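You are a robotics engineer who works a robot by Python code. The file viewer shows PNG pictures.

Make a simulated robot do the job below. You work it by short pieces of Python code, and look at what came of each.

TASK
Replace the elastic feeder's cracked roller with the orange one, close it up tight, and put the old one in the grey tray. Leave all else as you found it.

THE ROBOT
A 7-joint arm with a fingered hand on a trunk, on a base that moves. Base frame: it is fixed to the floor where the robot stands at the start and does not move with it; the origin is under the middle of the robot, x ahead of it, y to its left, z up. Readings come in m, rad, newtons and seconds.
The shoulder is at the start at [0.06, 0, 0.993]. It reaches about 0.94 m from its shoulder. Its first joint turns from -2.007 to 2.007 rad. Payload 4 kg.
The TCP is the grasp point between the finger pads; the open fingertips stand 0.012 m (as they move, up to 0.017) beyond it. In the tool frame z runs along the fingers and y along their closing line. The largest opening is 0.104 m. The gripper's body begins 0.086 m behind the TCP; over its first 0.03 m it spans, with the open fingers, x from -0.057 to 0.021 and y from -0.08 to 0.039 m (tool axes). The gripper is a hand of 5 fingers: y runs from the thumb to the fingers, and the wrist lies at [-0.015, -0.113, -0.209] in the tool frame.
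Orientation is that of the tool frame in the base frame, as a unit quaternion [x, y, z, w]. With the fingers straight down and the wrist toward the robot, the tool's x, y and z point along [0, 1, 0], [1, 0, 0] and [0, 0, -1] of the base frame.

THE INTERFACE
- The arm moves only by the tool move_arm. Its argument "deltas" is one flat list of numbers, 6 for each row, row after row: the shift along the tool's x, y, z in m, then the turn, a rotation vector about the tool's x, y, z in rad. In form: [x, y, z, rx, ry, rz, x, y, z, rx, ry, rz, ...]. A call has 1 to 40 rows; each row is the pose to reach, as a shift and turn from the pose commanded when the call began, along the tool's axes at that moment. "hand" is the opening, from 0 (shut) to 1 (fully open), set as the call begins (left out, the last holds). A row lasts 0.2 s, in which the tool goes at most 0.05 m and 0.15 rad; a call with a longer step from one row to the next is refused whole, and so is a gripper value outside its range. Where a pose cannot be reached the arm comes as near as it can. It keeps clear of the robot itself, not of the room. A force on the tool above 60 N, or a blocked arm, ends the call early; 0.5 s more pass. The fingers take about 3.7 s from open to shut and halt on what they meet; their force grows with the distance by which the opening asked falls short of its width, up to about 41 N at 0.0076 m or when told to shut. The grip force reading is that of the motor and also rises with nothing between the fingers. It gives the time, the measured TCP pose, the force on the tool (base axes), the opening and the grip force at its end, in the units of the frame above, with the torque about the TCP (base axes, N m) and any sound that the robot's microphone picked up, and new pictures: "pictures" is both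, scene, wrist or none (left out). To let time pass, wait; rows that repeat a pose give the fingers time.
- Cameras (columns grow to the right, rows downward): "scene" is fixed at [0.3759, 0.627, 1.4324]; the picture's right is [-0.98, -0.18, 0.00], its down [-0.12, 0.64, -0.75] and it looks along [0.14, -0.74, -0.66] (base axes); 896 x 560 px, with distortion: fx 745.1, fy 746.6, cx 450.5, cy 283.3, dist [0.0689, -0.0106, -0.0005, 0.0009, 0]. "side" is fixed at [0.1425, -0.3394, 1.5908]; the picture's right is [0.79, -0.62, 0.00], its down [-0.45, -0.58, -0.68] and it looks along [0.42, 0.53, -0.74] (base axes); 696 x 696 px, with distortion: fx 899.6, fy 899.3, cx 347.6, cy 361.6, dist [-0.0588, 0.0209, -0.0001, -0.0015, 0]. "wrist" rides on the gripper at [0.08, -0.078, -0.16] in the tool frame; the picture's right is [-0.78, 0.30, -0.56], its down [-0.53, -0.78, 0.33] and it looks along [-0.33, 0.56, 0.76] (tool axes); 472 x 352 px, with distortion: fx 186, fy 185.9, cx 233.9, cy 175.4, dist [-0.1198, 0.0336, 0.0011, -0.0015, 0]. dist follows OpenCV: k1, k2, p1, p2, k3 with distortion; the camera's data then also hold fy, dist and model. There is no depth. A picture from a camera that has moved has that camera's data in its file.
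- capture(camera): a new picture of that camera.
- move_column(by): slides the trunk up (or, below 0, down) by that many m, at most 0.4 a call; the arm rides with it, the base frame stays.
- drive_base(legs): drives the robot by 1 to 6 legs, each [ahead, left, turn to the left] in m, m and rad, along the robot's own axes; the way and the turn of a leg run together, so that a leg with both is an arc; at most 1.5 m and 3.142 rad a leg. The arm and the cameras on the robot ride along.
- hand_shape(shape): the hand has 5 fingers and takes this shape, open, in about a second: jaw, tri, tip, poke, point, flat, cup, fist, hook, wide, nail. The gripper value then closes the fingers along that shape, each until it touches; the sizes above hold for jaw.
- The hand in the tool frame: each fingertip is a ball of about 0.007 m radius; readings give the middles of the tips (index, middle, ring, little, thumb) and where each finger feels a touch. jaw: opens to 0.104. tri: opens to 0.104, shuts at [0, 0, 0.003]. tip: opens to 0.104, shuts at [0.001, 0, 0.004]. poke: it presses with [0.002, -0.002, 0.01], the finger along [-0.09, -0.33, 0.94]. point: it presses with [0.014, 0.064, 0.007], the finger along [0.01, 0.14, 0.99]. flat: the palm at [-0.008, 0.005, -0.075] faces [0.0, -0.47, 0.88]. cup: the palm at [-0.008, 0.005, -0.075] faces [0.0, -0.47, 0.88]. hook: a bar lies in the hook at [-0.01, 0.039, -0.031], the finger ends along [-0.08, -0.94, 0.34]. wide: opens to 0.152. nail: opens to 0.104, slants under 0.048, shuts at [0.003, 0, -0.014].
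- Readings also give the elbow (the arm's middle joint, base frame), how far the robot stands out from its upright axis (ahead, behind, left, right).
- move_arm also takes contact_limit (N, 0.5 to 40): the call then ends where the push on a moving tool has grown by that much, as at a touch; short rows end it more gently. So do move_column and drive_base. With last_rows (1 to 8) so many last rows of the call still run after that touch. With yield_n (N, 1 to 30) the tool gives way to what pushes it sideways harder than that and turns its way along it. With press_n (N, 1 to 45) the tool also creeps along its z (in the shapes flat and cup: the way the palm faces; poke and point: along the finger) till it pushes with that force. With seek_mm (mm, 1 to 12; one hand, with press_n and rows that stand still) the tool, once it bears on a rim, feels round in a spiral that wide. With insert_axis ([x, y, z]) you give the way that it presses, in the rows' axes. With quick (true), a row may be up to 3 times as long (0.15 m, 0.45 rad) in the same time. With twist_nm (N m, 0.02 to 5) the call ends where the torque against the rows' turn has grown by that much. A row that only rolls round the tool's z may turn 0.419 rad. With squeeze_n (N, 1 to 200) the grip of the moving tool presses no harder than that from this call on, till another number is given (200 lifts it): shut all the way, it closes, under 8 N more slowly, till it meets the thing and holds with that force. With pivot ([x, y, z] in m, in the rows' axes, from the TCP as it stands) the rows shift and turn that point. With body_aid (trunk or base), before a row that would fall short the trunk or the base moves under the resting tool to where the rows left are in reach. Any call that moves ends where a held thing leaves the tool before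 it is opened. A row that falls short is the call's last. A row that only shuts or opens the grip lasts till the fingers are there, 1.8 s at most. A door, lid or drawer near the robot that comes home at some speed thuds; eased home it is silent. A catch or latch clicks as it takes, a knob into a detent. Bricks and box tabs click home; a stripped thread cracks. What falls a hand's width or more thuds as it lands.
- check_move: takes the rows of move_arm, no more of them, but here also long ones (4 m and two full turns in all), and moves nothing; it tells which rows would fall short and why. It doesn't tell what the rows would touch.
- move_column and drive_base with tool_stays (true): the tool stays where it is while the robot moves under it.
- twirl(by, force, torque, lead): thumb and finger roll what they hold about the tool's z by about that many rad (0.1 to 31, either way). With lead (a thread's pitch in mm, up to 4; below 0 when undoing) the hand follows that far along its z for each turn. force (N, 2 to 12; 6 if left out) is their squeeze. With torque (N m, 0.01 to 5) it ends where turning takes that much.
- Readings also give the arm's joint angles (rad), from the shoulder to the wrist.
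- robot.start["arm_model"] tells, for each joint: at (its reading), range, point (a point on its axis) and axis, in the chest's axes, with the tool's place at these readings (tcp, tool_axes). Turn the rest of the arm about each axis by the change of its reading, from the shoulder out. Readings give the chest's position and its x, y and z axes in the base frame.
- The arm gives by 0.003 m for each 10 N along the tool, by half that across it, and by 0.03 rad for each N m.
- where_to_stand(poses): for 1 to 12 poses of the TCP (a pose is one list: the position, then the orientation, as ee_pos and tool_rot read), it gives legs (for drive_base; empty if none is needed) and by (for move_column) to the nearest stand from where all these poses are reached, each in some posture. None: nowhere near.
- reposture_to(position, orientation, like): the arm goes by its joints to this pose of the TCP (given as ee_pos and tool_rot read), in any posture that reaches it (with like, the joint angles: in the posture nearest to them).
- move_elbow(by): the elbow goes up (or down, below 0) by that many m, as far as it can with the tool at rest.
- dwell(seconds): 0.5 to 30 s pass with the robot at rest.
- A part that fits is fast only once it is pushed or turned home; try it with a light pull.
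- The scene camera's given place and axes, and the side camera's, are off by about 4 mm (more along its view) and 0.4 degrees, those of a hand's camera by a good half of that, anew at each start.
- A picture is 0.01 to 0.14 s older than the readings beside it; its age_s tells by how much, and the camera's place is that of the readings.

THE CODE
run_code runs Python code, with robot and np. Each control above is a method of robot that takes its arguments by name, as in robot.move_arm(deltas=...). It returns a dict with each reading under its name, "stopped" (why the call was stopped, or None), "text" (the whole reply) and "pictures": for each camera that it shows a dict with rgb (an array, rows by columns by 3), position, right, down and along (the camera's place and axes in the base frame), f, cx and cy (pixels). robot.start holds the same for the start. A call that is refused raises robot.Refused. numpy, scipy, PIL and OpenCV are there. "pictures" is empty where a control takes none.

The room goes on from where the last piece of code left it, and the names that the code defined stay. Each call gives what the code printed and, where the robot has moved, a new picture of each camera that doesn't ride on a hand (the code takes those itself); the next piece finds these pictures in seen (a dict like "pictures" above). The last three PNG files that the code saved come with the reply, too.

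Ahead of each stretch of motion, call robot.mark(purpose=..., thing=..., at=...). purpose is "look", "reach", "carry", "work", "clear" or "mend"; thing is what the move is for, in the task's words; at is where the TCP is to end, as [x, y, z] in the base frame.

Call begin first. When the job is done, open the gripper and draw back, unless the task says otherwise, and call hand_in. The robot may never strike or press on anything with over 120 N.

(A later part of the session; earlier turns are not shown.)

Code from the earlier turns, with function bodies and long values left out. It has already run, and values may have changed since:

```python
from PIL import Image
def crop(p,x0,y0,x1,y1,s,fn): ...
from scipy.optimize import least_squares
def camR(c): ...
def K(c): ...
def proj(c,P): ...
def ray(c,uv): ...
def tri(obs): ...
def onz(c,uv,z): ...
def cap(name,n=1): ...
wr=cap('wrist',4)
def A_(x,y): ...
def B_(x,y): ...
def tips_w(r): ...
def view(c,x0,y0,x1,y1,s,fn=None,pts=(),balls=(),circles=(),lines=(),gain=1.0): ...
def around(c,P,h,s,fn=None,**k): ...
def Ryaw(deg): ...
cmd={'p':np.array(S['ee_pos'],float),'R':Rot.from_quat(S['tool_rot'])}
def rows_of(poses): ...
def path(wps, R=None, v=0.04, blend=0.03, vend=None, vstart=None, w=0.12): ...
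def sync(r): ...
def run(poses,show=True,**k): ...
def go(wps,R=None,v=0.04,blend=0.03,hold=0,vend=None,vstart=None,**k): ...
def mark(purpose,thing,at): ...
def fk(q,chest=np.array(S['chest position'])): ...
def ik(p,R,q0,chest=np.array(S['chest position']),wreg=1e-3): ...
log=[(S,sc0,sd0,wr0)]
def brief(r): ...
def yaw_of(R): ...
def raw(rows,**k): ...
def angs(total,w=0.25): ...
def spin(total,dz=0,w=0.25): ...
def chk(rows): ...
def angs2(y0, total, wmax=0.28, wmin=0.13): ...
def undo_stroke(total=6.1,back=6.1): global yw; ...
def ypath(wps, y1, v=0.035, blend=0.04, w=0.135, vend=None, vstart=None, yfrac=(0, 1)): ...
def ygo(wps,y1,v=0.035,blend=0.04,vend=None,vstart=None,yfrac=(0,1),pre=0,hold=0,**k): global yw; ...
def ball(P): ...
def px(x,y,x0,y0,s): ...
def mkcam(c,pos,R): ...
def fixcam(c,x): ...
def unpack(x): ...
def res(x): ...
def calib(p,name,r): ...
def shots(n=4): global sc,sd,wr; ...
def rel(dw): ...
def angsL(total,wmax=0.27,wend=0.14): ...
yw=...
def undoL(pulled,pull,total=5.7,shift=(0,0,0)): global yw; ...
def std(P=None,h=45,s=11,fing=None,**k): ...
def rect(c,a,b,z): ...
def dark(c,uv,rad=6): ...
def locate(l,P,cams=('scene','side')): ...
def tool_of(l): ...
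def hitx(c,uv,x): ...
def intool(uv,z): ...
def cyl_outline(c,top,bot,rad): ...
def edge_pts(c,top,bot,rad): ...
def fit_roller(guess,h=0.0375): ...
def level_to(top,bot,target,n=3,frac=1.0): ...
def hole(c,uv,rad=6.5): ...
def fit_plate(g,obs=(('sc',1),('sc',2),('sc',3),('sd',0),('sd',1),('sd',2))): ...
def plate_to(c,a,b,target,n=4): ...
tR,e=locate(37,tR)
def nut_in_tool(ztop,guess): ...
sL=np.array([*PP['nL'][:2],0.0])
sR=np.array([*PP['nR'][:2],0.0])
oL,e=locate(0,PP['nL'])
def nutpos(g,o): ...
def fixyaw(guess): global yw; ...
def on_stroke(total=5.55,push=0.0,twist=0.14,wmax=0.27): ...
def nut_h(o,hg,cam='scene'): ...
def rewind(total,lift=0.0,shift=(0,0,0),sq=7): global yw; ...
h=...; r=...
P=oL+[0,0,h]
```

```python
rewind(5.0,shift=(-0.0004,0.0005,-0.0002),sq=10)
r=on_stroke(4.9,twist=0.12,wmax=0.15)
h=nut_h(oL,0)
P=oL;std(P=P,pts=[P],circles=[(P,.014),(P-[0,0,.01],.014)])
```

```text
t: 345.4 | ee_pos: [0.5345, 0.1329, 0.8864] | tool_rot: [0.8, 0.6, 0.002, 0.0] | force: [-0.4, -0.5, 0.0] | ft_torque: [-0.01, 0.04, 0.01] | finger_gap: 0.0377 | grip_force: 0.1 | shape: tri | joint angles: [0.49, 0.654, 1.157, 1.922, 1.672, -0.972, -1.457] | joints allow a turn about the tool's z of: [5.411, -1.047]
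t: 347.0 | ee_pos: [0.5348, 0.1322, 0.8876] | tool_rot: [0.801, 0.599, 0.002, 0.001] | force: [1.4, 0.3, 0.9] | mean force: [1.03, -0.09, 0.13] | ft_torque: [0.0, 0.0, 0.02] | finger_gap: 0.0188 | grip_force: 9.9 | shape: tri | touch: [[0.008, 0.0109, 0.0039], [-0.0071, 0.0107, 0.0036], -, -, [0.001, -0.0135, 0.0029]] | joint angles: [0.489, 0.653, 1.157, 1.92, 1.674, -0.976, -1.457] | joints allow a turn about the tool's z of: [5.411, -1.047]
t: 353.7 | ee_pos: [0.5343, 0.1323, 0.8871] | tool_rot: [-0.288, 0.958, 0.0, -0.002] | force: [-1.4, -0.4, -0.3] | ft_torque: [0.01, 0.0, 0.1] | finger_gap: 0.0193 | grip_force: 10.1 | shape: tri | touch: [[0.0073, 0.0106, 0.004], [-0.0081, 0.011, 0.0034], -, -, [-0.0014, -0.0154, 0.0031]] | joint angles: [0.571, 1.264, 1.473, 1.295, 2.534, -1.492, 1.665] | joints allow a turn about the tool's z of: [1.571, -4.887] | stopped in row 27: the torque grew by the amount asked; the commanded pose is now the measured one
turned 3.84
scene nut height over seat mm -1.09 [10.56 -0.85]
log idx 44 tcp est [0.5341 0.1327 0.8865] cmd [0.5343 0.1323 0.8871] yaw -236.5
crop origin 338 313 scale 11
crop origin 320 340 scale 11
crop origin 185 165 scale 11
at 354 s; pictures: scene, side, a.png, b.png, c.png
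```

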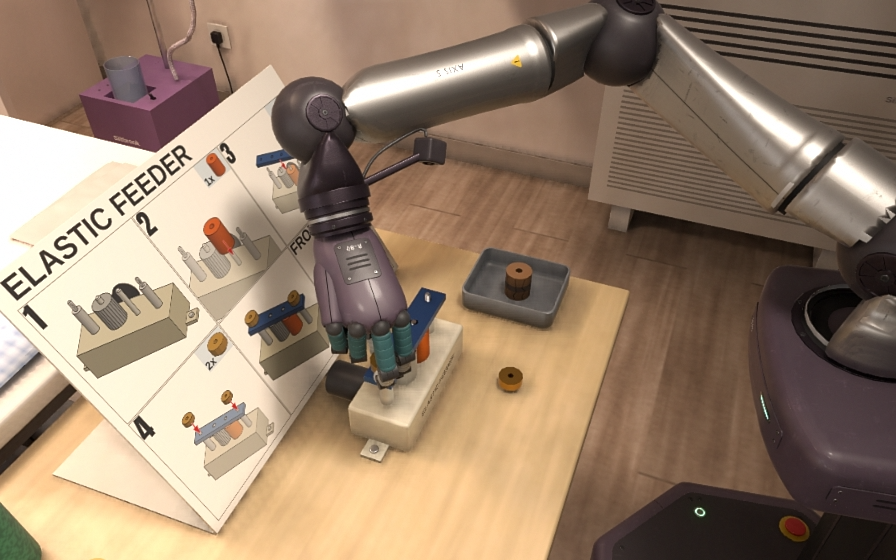

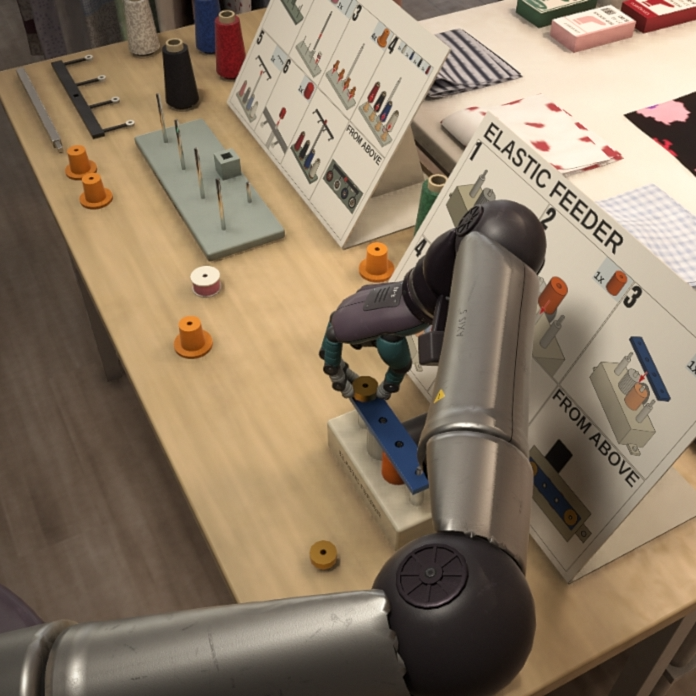

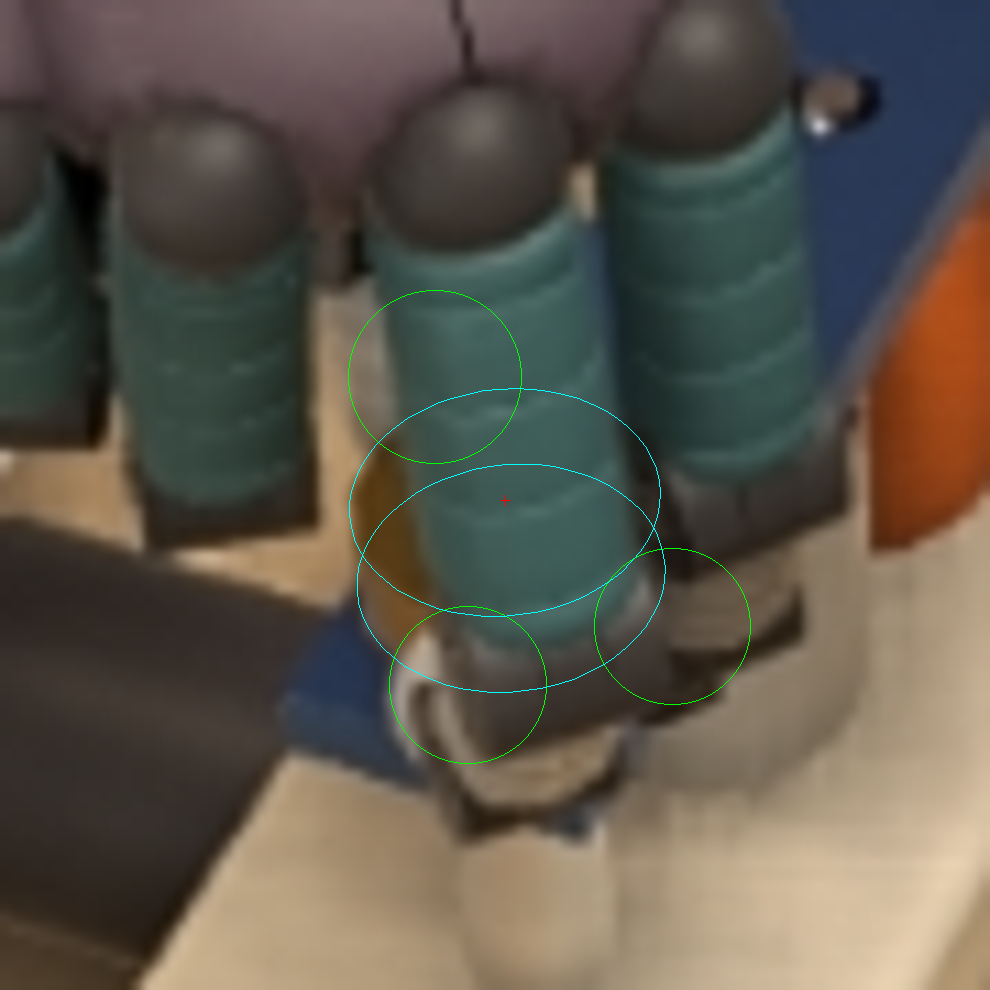

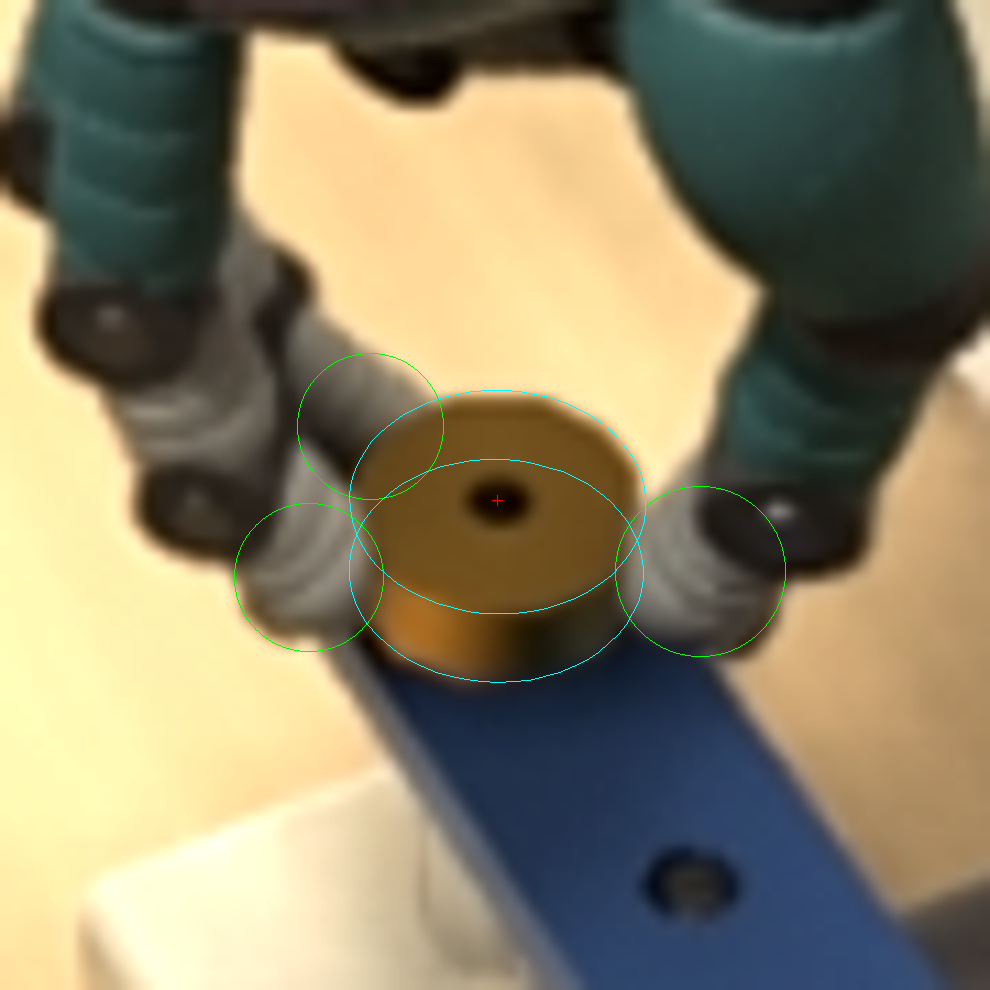

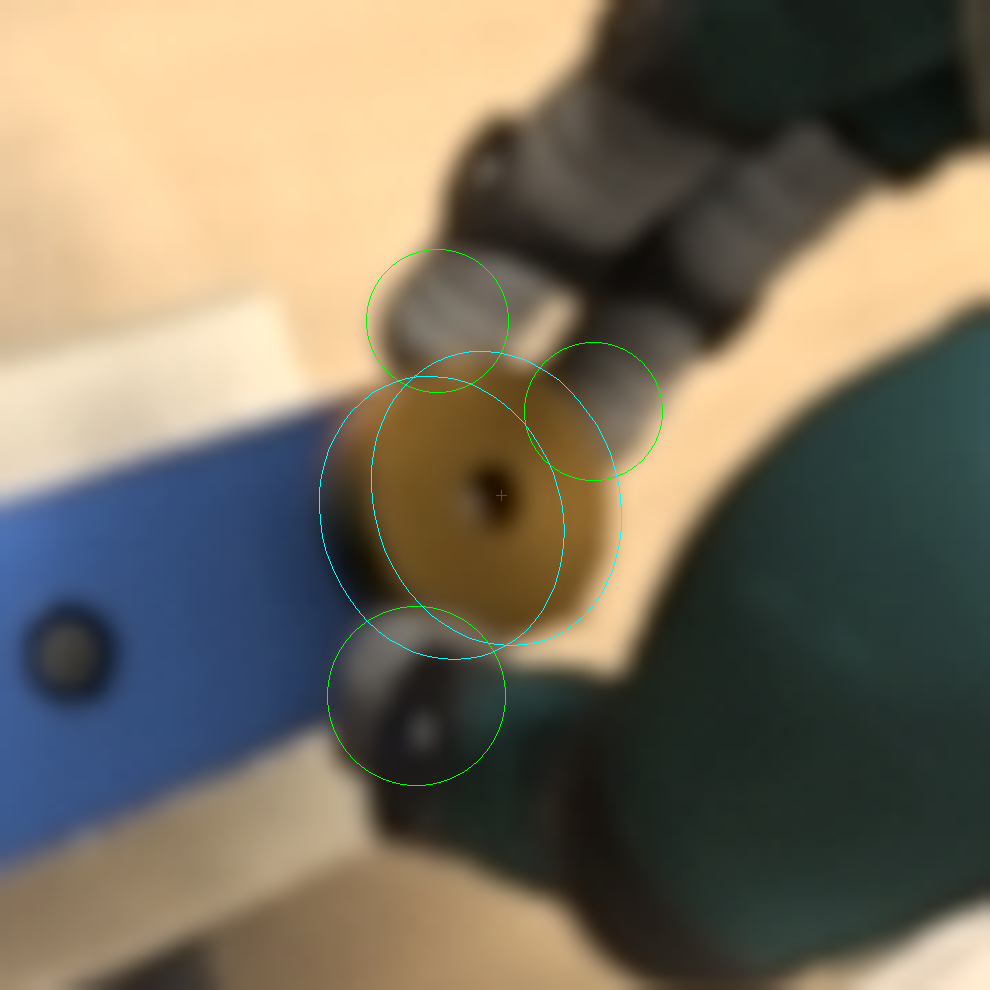

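```python
nut_h(oL,0,'side')
def snug(maxa=0.6,tw=0.10,step=0.04,**k):
    y0=yw;rows=[[0,0,0,0,0,a] for a in np.arange(step,maxa+1e-6,step)];t=chk(rows);assert t.startswith('every'),t
    r=raw(rows,twist_nm=tw,**k);fixyaw(y0);print('turned',round(y0-yw,3));return r
before=calib(cap('side',8),'side',None)
r=snug()
after=calib(cap('side',8),'side',None)
W=Image.new('RGB',(1280,640));W.paste(around(before,oL,20,16,None,gain=1.5),(0,0));W.paste(around(after,oL,20,16,None,gain=1.5),(640,0));W.save('a.png')
nut_h(oL,0,'side')
```

```text
side nut height over seat mm -0.03 [-0.17 -0.  ]
t: 358.7 | ee_pos: [0.5312, 0.1334, 0.8846] | tool_rot: [-0.074, 0.997, 0.001, -0.005] | force: [-0.9, -0.8, 0.3] | ft_torque: [-0.01, -0.01, 0.2] | finger_gap: 0.019 | grip_force: 10.4 | shape: tri | touch: [[0.0054, 0.0085, 0.0032], [-0.0079, 0.0123, 0.0042], -, -, [-0.0002, -0.0139, 0.0033]] | joint angles: [0.716, 1.216, 1.485, 1.492, 2.503, -1.182, 2.046] | joints allow a turn about the tool's z of: [1.047, -5.411] | stopped in row 12: the torque grew by the amount asked; the commanded pose is now the measured one
turned 0.436
crop origin 345 365 scale 16
crop origin 345 365 scale 16
side nut height over seat mm -0.06 [-0.24 -0.01]
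at 359 s; pictures: scene, side, a.png
```

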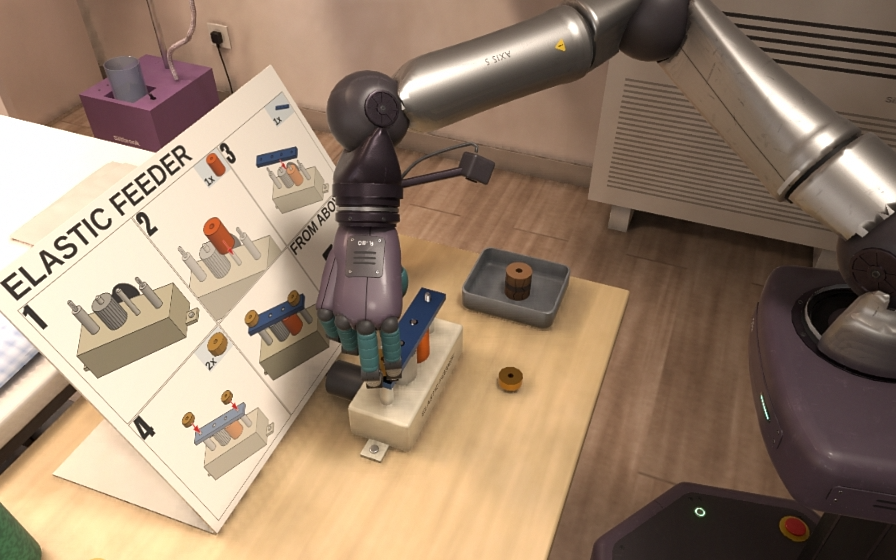

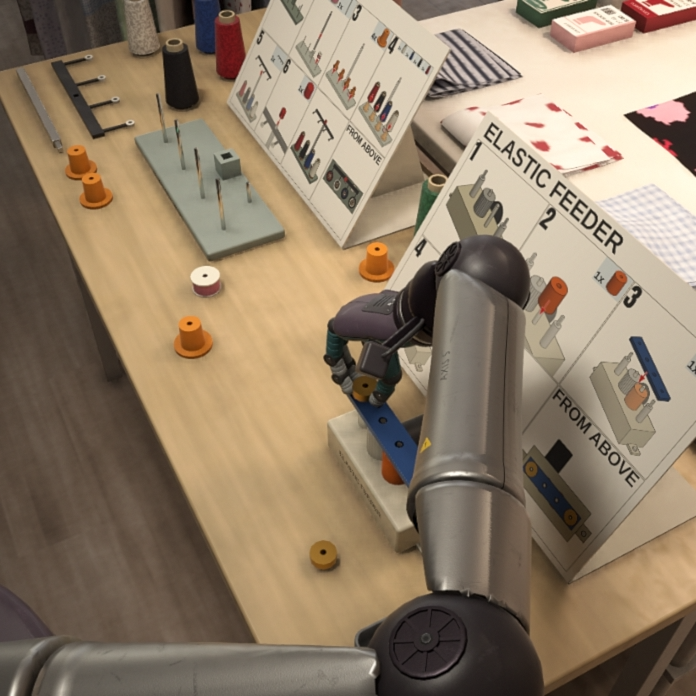

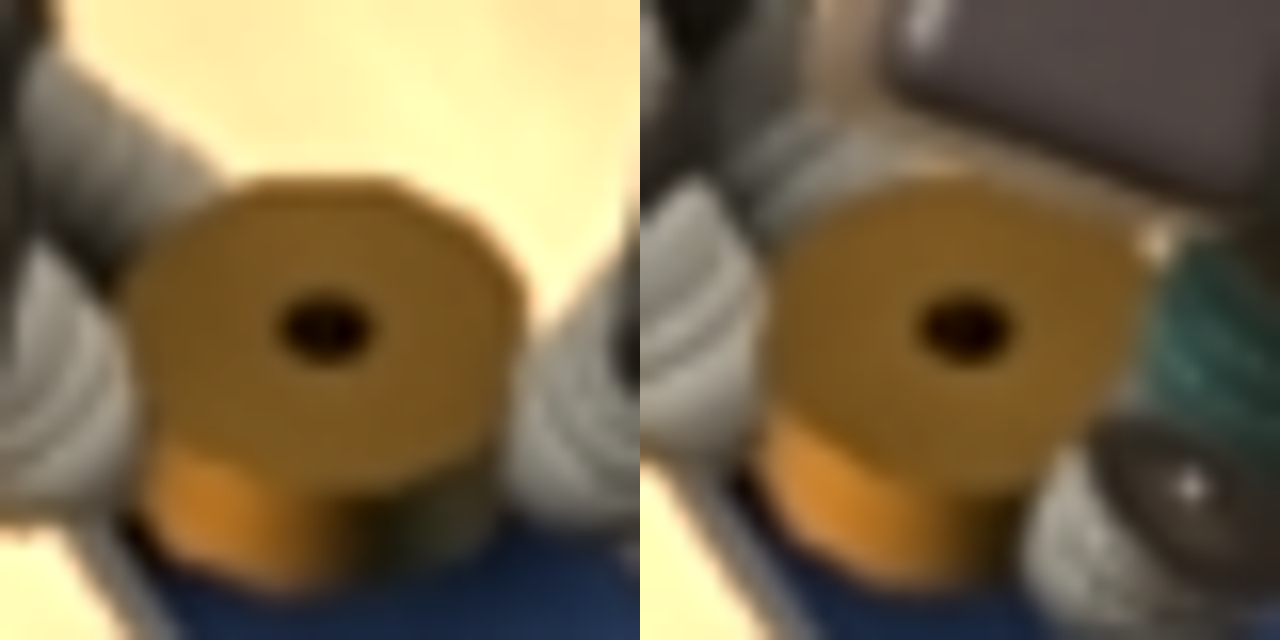

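```python
d=nut_in_tool(oL[2],oL)
before=after
r=snug(maxa=0.48,tw=0.09,step=0.04,squeeze_n=13)
after=calib(cap('side',8),'side',None)
std(P=oL,pts=[oL])
W=Image.new('RGB',(1280,640));W.paste(around(before,oL,20,16,None,gain=1.5),(0,0));W.paste(around(after,oL,20,16,None,gain=1.5),(640,0));W.save('b.png')
```

```text
tcp [0.532  0.1338 0.8847] nut by wrist [0.534  0.1327 0.8875] nut-tcp mm [ 2.  -1.1  2.8] cmd-tcp [-0.8 -0.4 -0.1] uv [231.4 210.8]
t: 361.5 | ee_pos: [0.5311, 0.1338, 0.8842] | tool_rot: [0.044, 0.999, 0.002, -0.004] | force: [-2.8, 0.1, 0.8] | ft_torque: [0.04, 0.01, 0.27] | finger_gap: 0.0193 | grip_force: 13.2 | shape: tri | touch: [[0.0043, 0.009, 0.0032], [-0.0086, 0.0129, 0.0043], -, -, [-0.001, -0.0126, 0.0017]] | joint angles: [0.78, 1.145, 1.452, 1.606, 2.494, -0.99, 2.255] | joints allow a turn about the tool's z of: [0.873, -5.585] | stopped in row 7: the torque grew by the amount asked; the commanded pose is now the measured one
turned 0.236
log idx 45 tcp est [0.5315 0.1337 0.8848] cmd [0.5311 0.1338 0.8842] yaw -275.0
crop origin 338 313 scale 11
crop origin 320 340 scale 11
crop origin 188 166 scale 11
crop origin 345 365 scale 16
crop origin 345 365 scale 16
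at 362 s; pictures: scene, side, a.png, c.png, b.png
```

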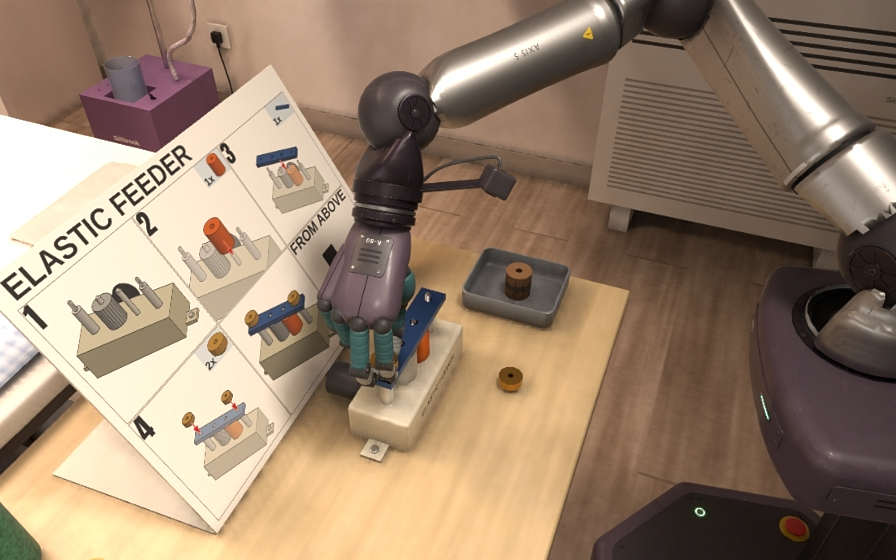

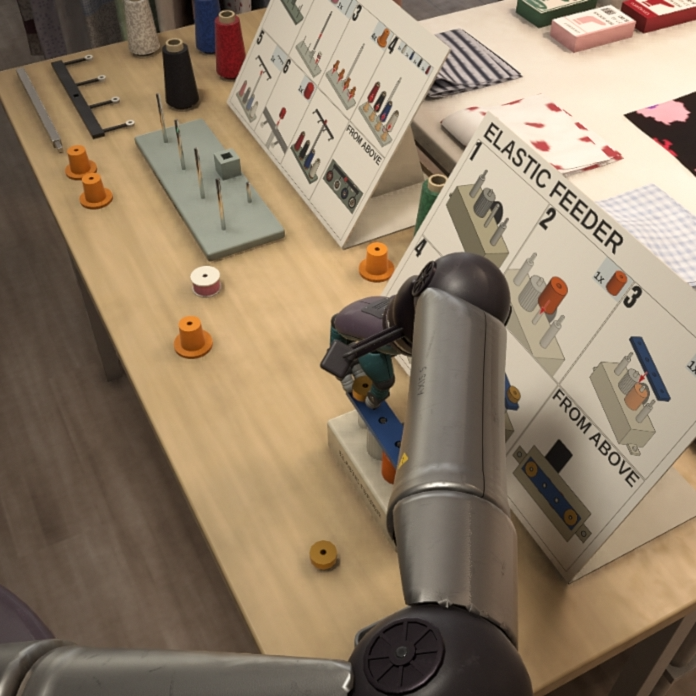

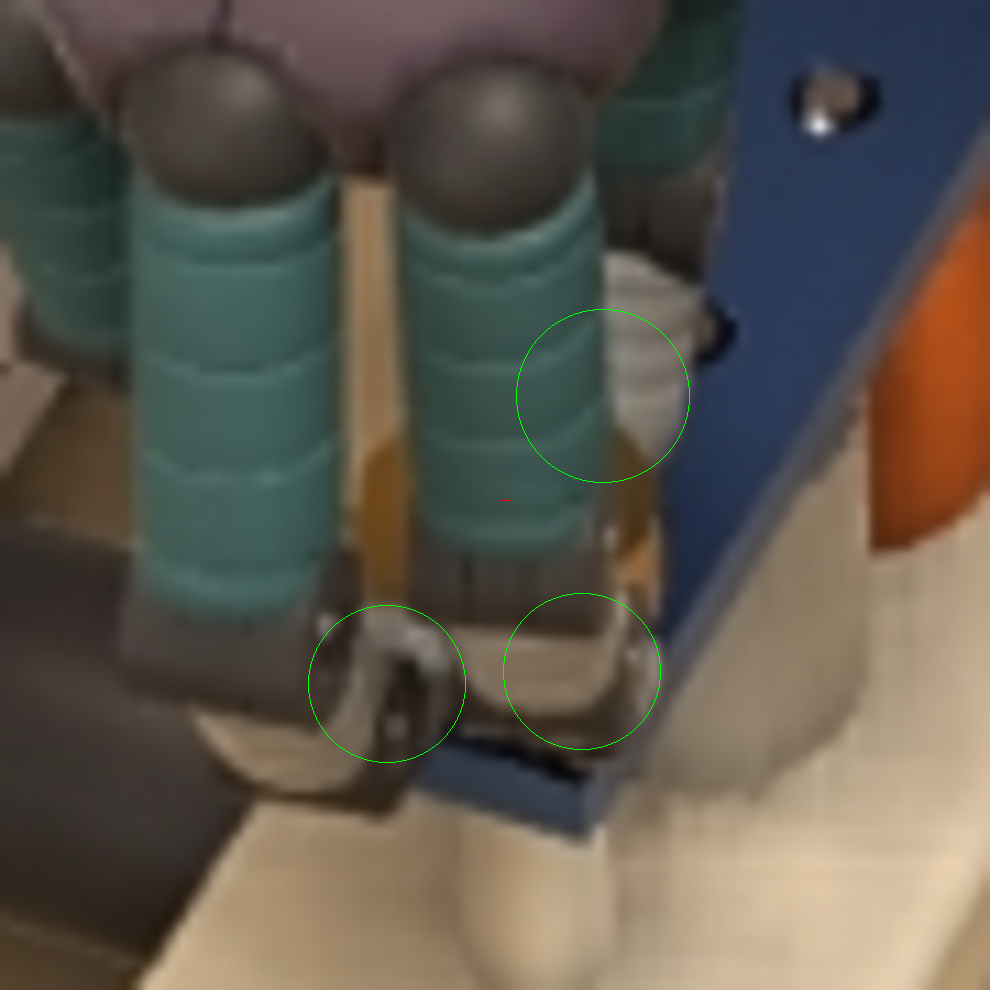

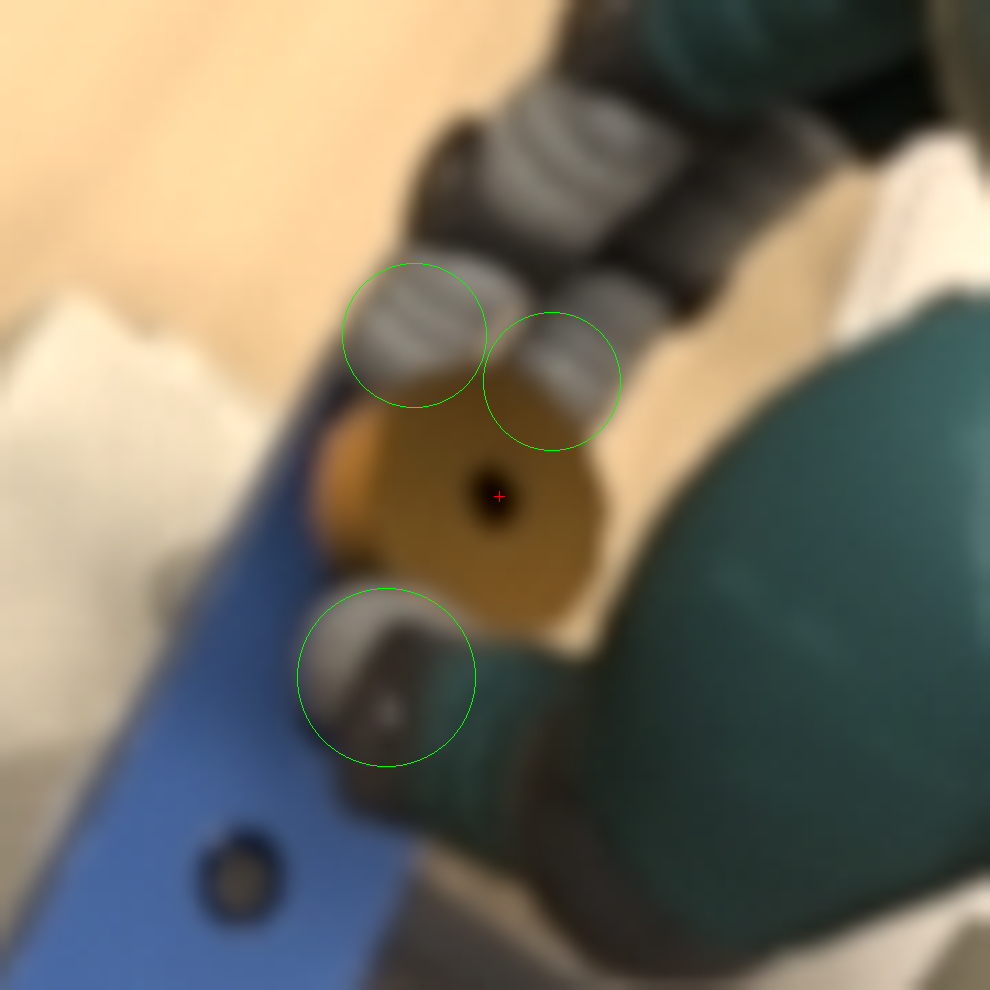

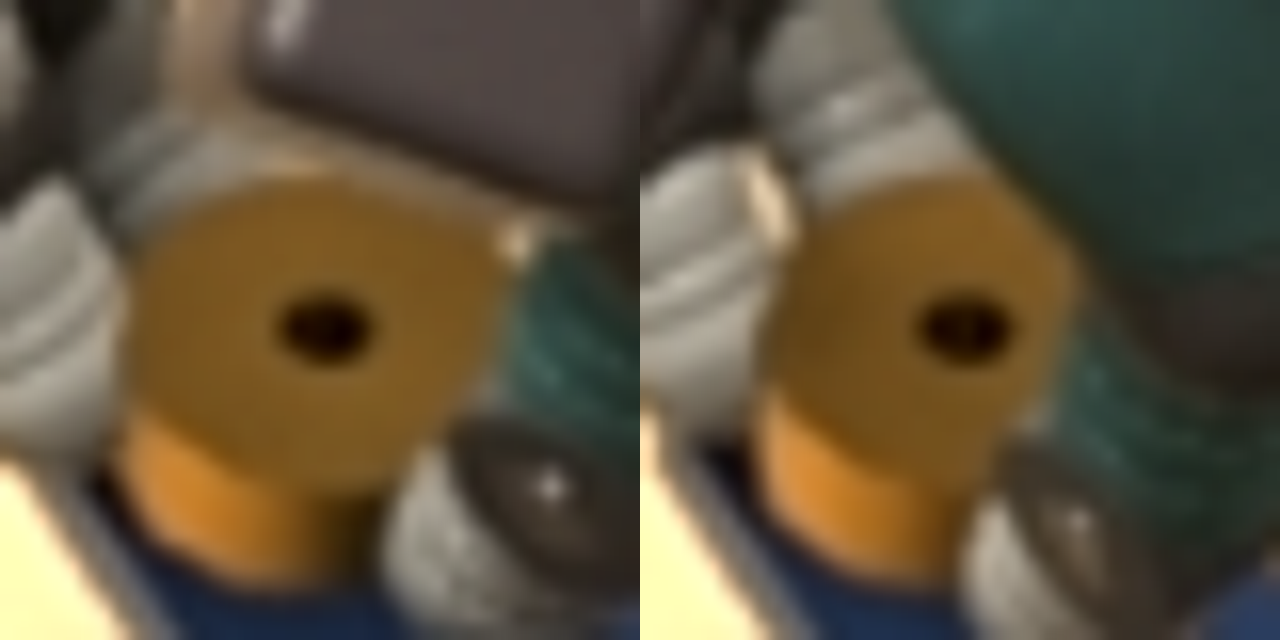

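```python
tR,e=locate(45,tR);print(tR,e)
mark('clear','left thumb nut of the feeder',cmd['p'])
raw([[0]*6],hand=0.42)
gN=np.array([*tR[:2],0.7935])
mark('reach','right thumb nut of the feeder',gN)
r=ygo([cmd['p']+[0.002,0,0.045],[*gN[:2],0.915],gN+[0,0,0.008]],np.radians(-95),v=0.024,blend=0.035,vend=0.002,yfrac=(0.03,0.95))
d=nut_in_tool(tR[2],tR)
nut_h(oL,0,'side')
std(P=tR,pts=[tR],circles=[(tR,.014)])
```

```text
[0.41376643 0.04744721 0.79433981] [array([0.26, 0.12]), array([ 0.28, -0.16])]
t: 363.0 | ee_pos: [0.5313, 0.1337, 0.8845] | tool_rot: [0.047, 0.999, 0.002, -0.005] | force: [0.7, -0.3, -0.1] | mean force: [-0.92, 0.48, -0.38] | ft_torque: [-0.04, -0.01, 0.0] | finger_gap: 0.044 | grip_force: 0.0 | shape: tri | joint angles: [0.78, 1.141, 1.452, 1.606, 2.492, -0.988, 2.26] | joints allow a turn about the tool's z of: [0.873, -5.585]
27 rows; every row is in reach
t: 368.8 | ee_pos: [0.4146, 0.0466, 0.8025] | tool_rot: [0.999, -0.044, -0.002, 0.001] | force: [0.2, 0.4, -0.1] | ft_torque: [-0.02, 0.02, 0.02] | finger_gap: 0.0441 | grip_force: 0.0 | shape: tri | joint angles: [0.449, 0.956, 1.173, 1.983, 1.93, -1.656, -0.185] | joints allow a turn about the tool's z of: [4.189, -2.269]
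tcp [0.4143 0.0462 0.8031] nut by wrist [0.4134 0.0465 0.7943] nut-tcp mm [-0.9  0.3 -8.8] cmd-tcp [-0.5  1.3 -1.6] uv [225.2 211.5]
side nut height over seat mm 6.21 [-5.9  -0.13]
log idx 46 tcp est [0.4143 0.0462 0.8031] cmd [0.4138 0.0474 0.8015] yaw -95.0
crop origin 465 330 scale 11
crop origin 278 507 scale 11
crop origin 180 167 scale 11
at 369 s; pictures: scene, side, a.png, b.png, c.png
```

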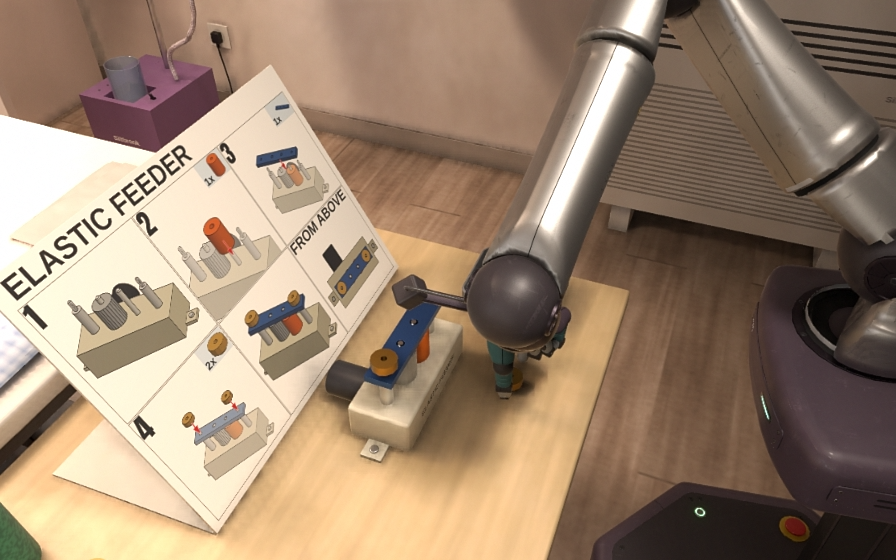

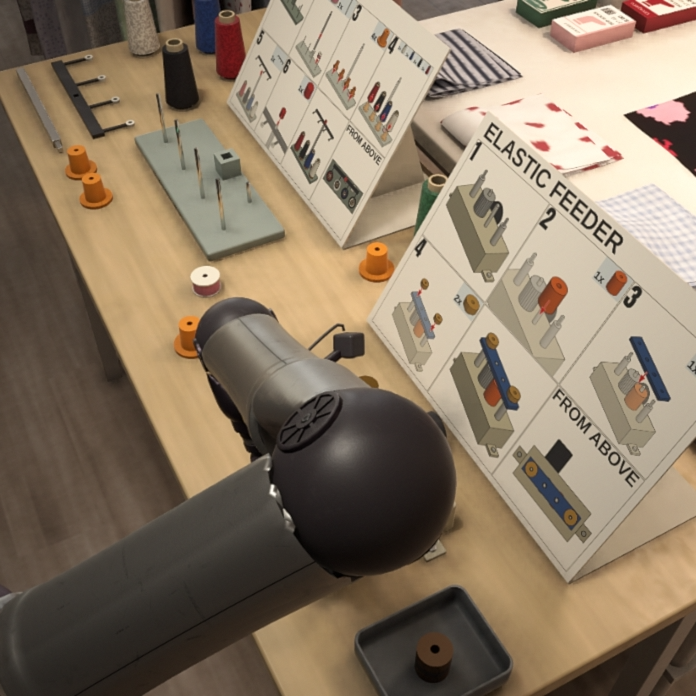

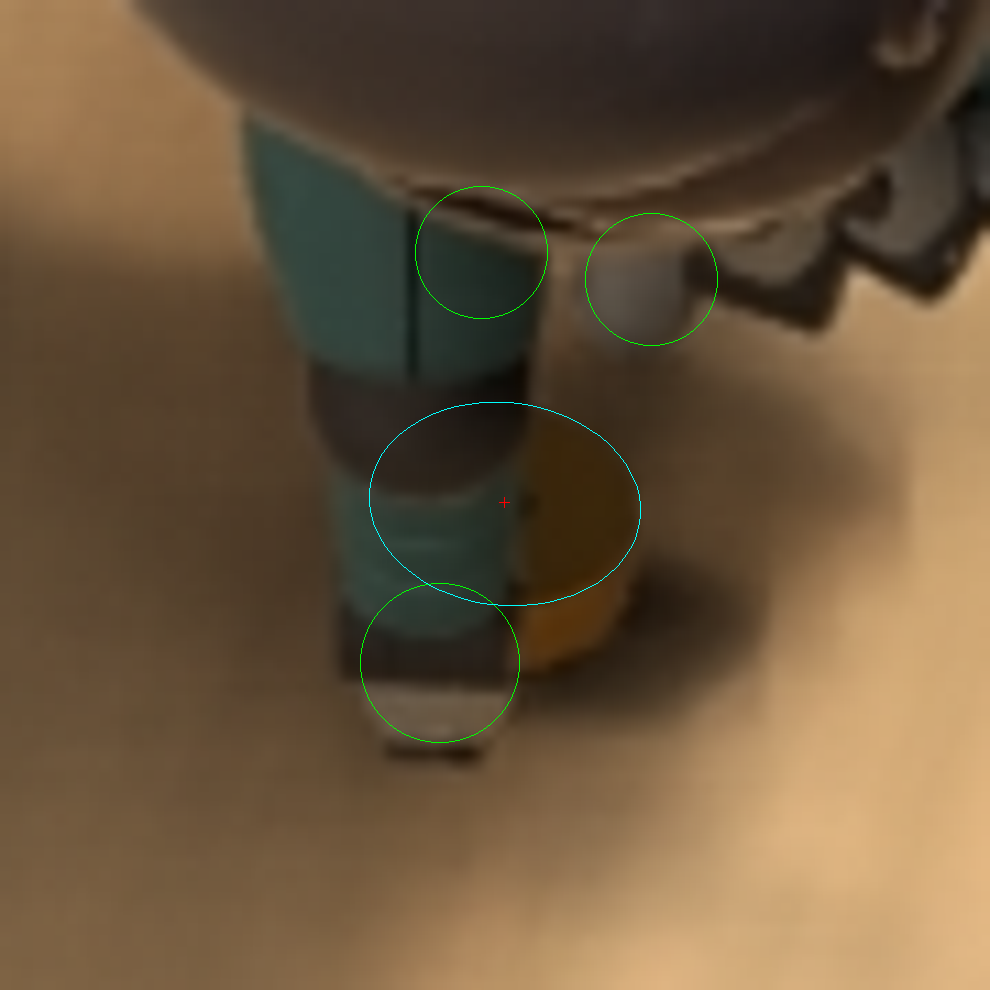

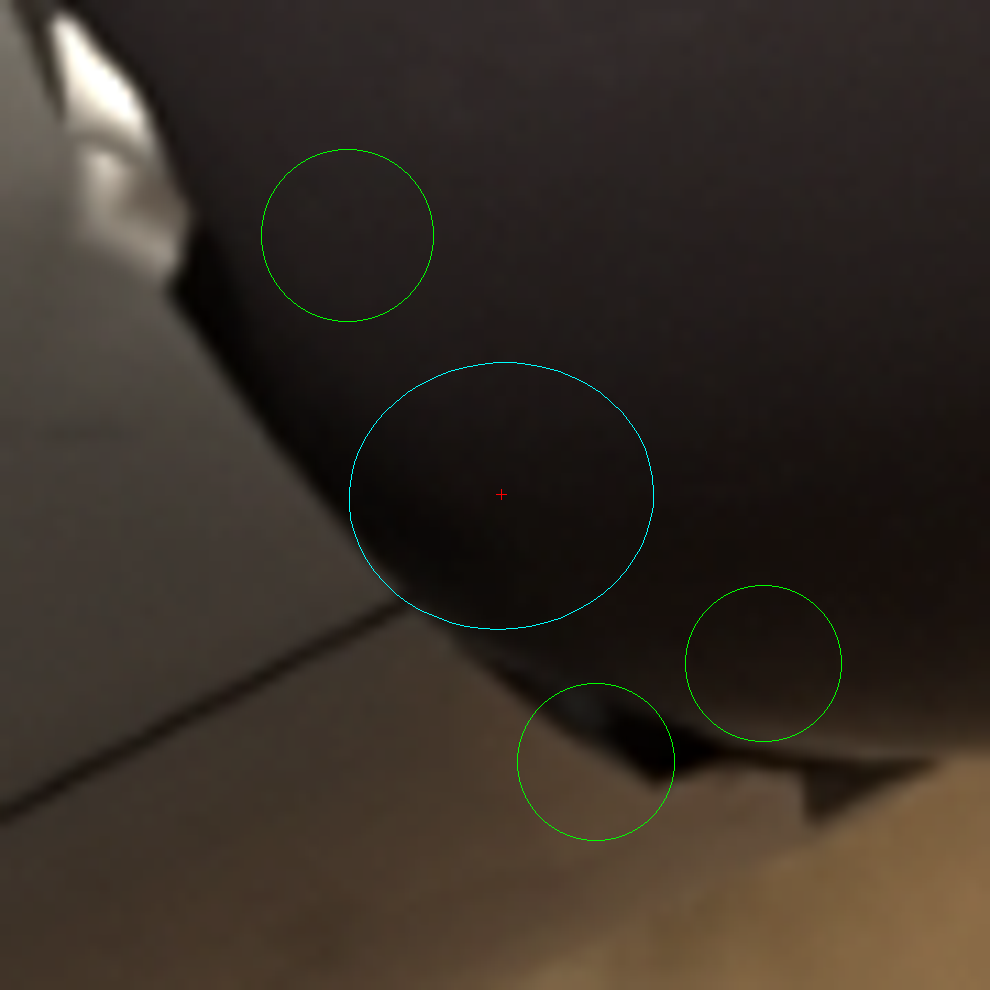

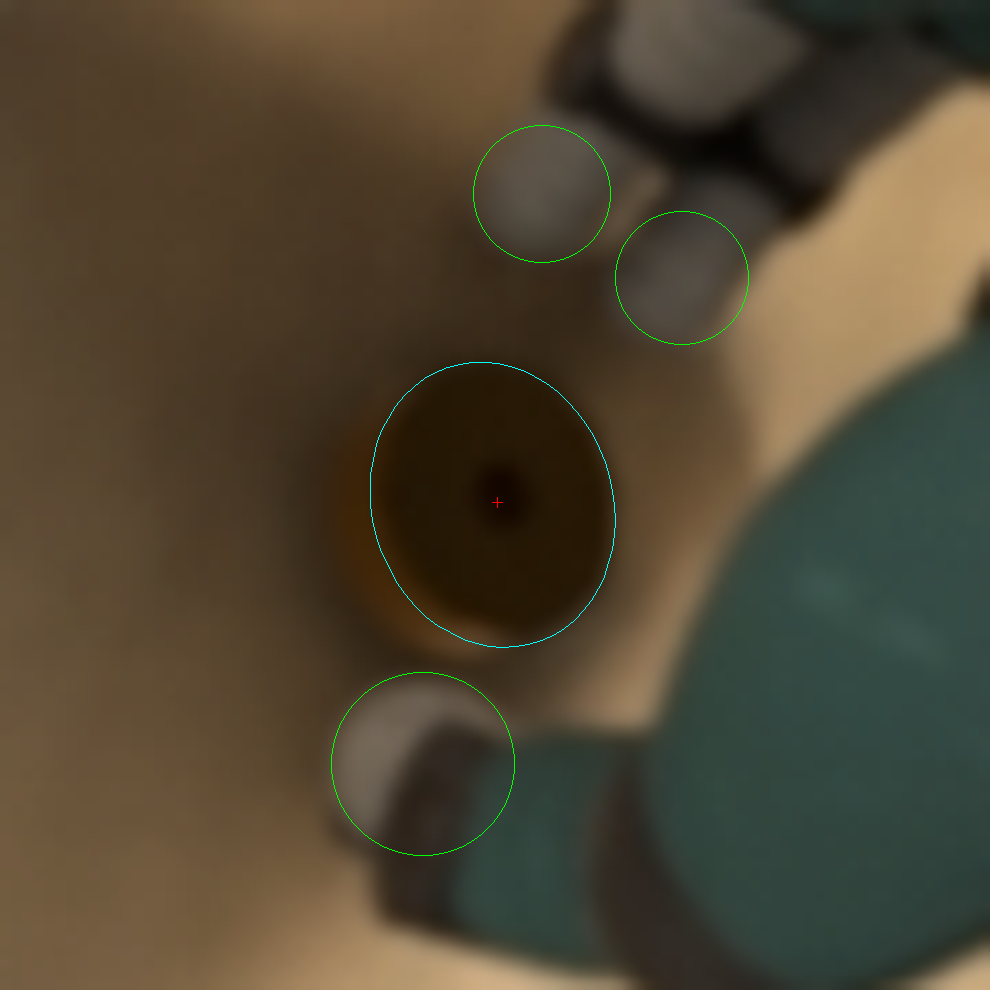

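```python
nut_h(oL,0,'scene')
dd=np.array([-0.0007,0.0002,-0.0094])
raw([rel(dd*k/4) for k in (1,2,3,4)],hand=0.33)
d=nut_in_tool(tR[2],tR);d[2]-=0.0010
if np.abs(d).max()>0.0013:
    raw([rel(d*0.8)]);d=nut_in_tool(tR[2],tR)
r=raw([[0]*6],hand=0.0,squeeze_n=7)
assert 0.017<r['finger_gap']<0.028
shots(2);cmd['p']=wr['tcp'].copy()
mark('carry','right thumb nut of the feeder',sR+[0,0,0.890])
r=ygo([cmd['p']+[0,0,0.12],sR+[0,0,0.922],sR+[0,0,0.899]],np.radians(3),v=0.022,blend=0.04,vend=0.002,vstart=0.005,yfrac=(0.08,0.95))
g=sR+[0,0,0.900]
std(P=g,pts=[g],circles=[(g,.014),(g-[0,0,.01],.014)])
```

```text
scene nut height over seat mm -0.04 [ 0.18 -0.01]
t: 370.0 | ee_pos: [0.4118, 0.0479, 0.7941] | tool_rot: [0.999, -0.044, -0.002, 0.001] | force: [-0.1, -0.3, 0.5] | ft_torque: [-0.01, -0.01, 0.0] | finger_gap: 0.0338 | grip_force: 0.0 | shape: tri | joint angles: [0.435, 0.974, 1.155, 1.988, 1.916, -1.646, -0.168] | joints allow a turn about the tool's z of: [4.189, -5.934]
tcp [0.4123 0.048  0.7938] nut by wrist [0.4134 0.0465 0.7943] nut-tcp mm [ 1.1 -1.5  0.5] cmd-tcp [ 0.8 -0.3 -1.7] uv [228.8 207.6]
t: 370.5 | ee_pos: [0.4145, 0.0473, 0.7929] | tool_rot: [0.999, -0.045, -0.002, 0.001] | force: [0.5, -0.1, -0.9] | ft_torque: [0.0, 0.04, 0.0] | finger_gap: 0.0338 | grip_force: 0.1 | shape: tri | joint angles: [0.435, 0.976, 1.152, 1.986, 1.915, -1.644, -0.169] | joints allow a turn about the tool's z of: [4.189, -5.934]
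tcp [0.4141 0.0471 0.7929] nut by wrist [0.4139 0.0462 0.7943] nut-tcp mm [-0.2 -0.8  1.4] cmd-tcp [-0.2 -0.6 -1.2] uv [230.1 208.5]
t: 372.0 | ee_pos: [0.4147, 0.0469, 0.7925] | tool_rot: [0.999, -0.045, -0.002, 0.001] | force: [0.1, 0.0, -0.8] | mean force: [-0.09, 0.07, 0.0] | ft_torque: [-0.01, 0.01, -0.01] | finger_gap: 0.0216 | grip_force: 7.1 | shape: tri | touch: [[0.007, 0.0128, 0.0048], [-0.007, 0.0132, 0.0028], -, -, [0.0001, -0.0123, 0.0027]] | joint angles: [0.436, 0.976, 1.152, 1.986, 1.913, -1.644, -0.169] | joints allow a turn about the tool's z of: [4.189, -5.934]
log idx 47 tcp est [0.4143 0.0467 0.7925] cmd [0.4139 0.0464 0.7917] yaw -95.0
16 rows; every row is in reach
t: 375.7 | ee_pos: [0.515, 0.0211, 0.8994] | tool_rot: [0.691, 0.723, 0.0, 0.002] | force: [1.1, 0.6, -0.5] | ft_torque: [0.01, 0.02, 0.0] | finger_gap: 0.0216 | grip_force: 6.3 | shape: tri | touch: [[0.0065, 0.0128, 0.0043], [-0.007, 0.0135, 0.0026], -, -, [-0.0002, -0.0122, 0.0029]] | joint angles: [1.119, 1.087, 1.689, 2.066, 1.48, -1.075, -2.061] | joints allow a turn about the tool's z of: [5.934, -0.524]
log idx 48 tcp est [0.515  0.0215 0.8998] cmd [0.5143 0.0227 0.899 ] yaw 3.0
crop origin 382 235 scale 11
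crop origin 376 410 scale 11
crop origin 183 164 scale 11
at 376 s; pictures: scene, side, a.png, b.png, c.png
```

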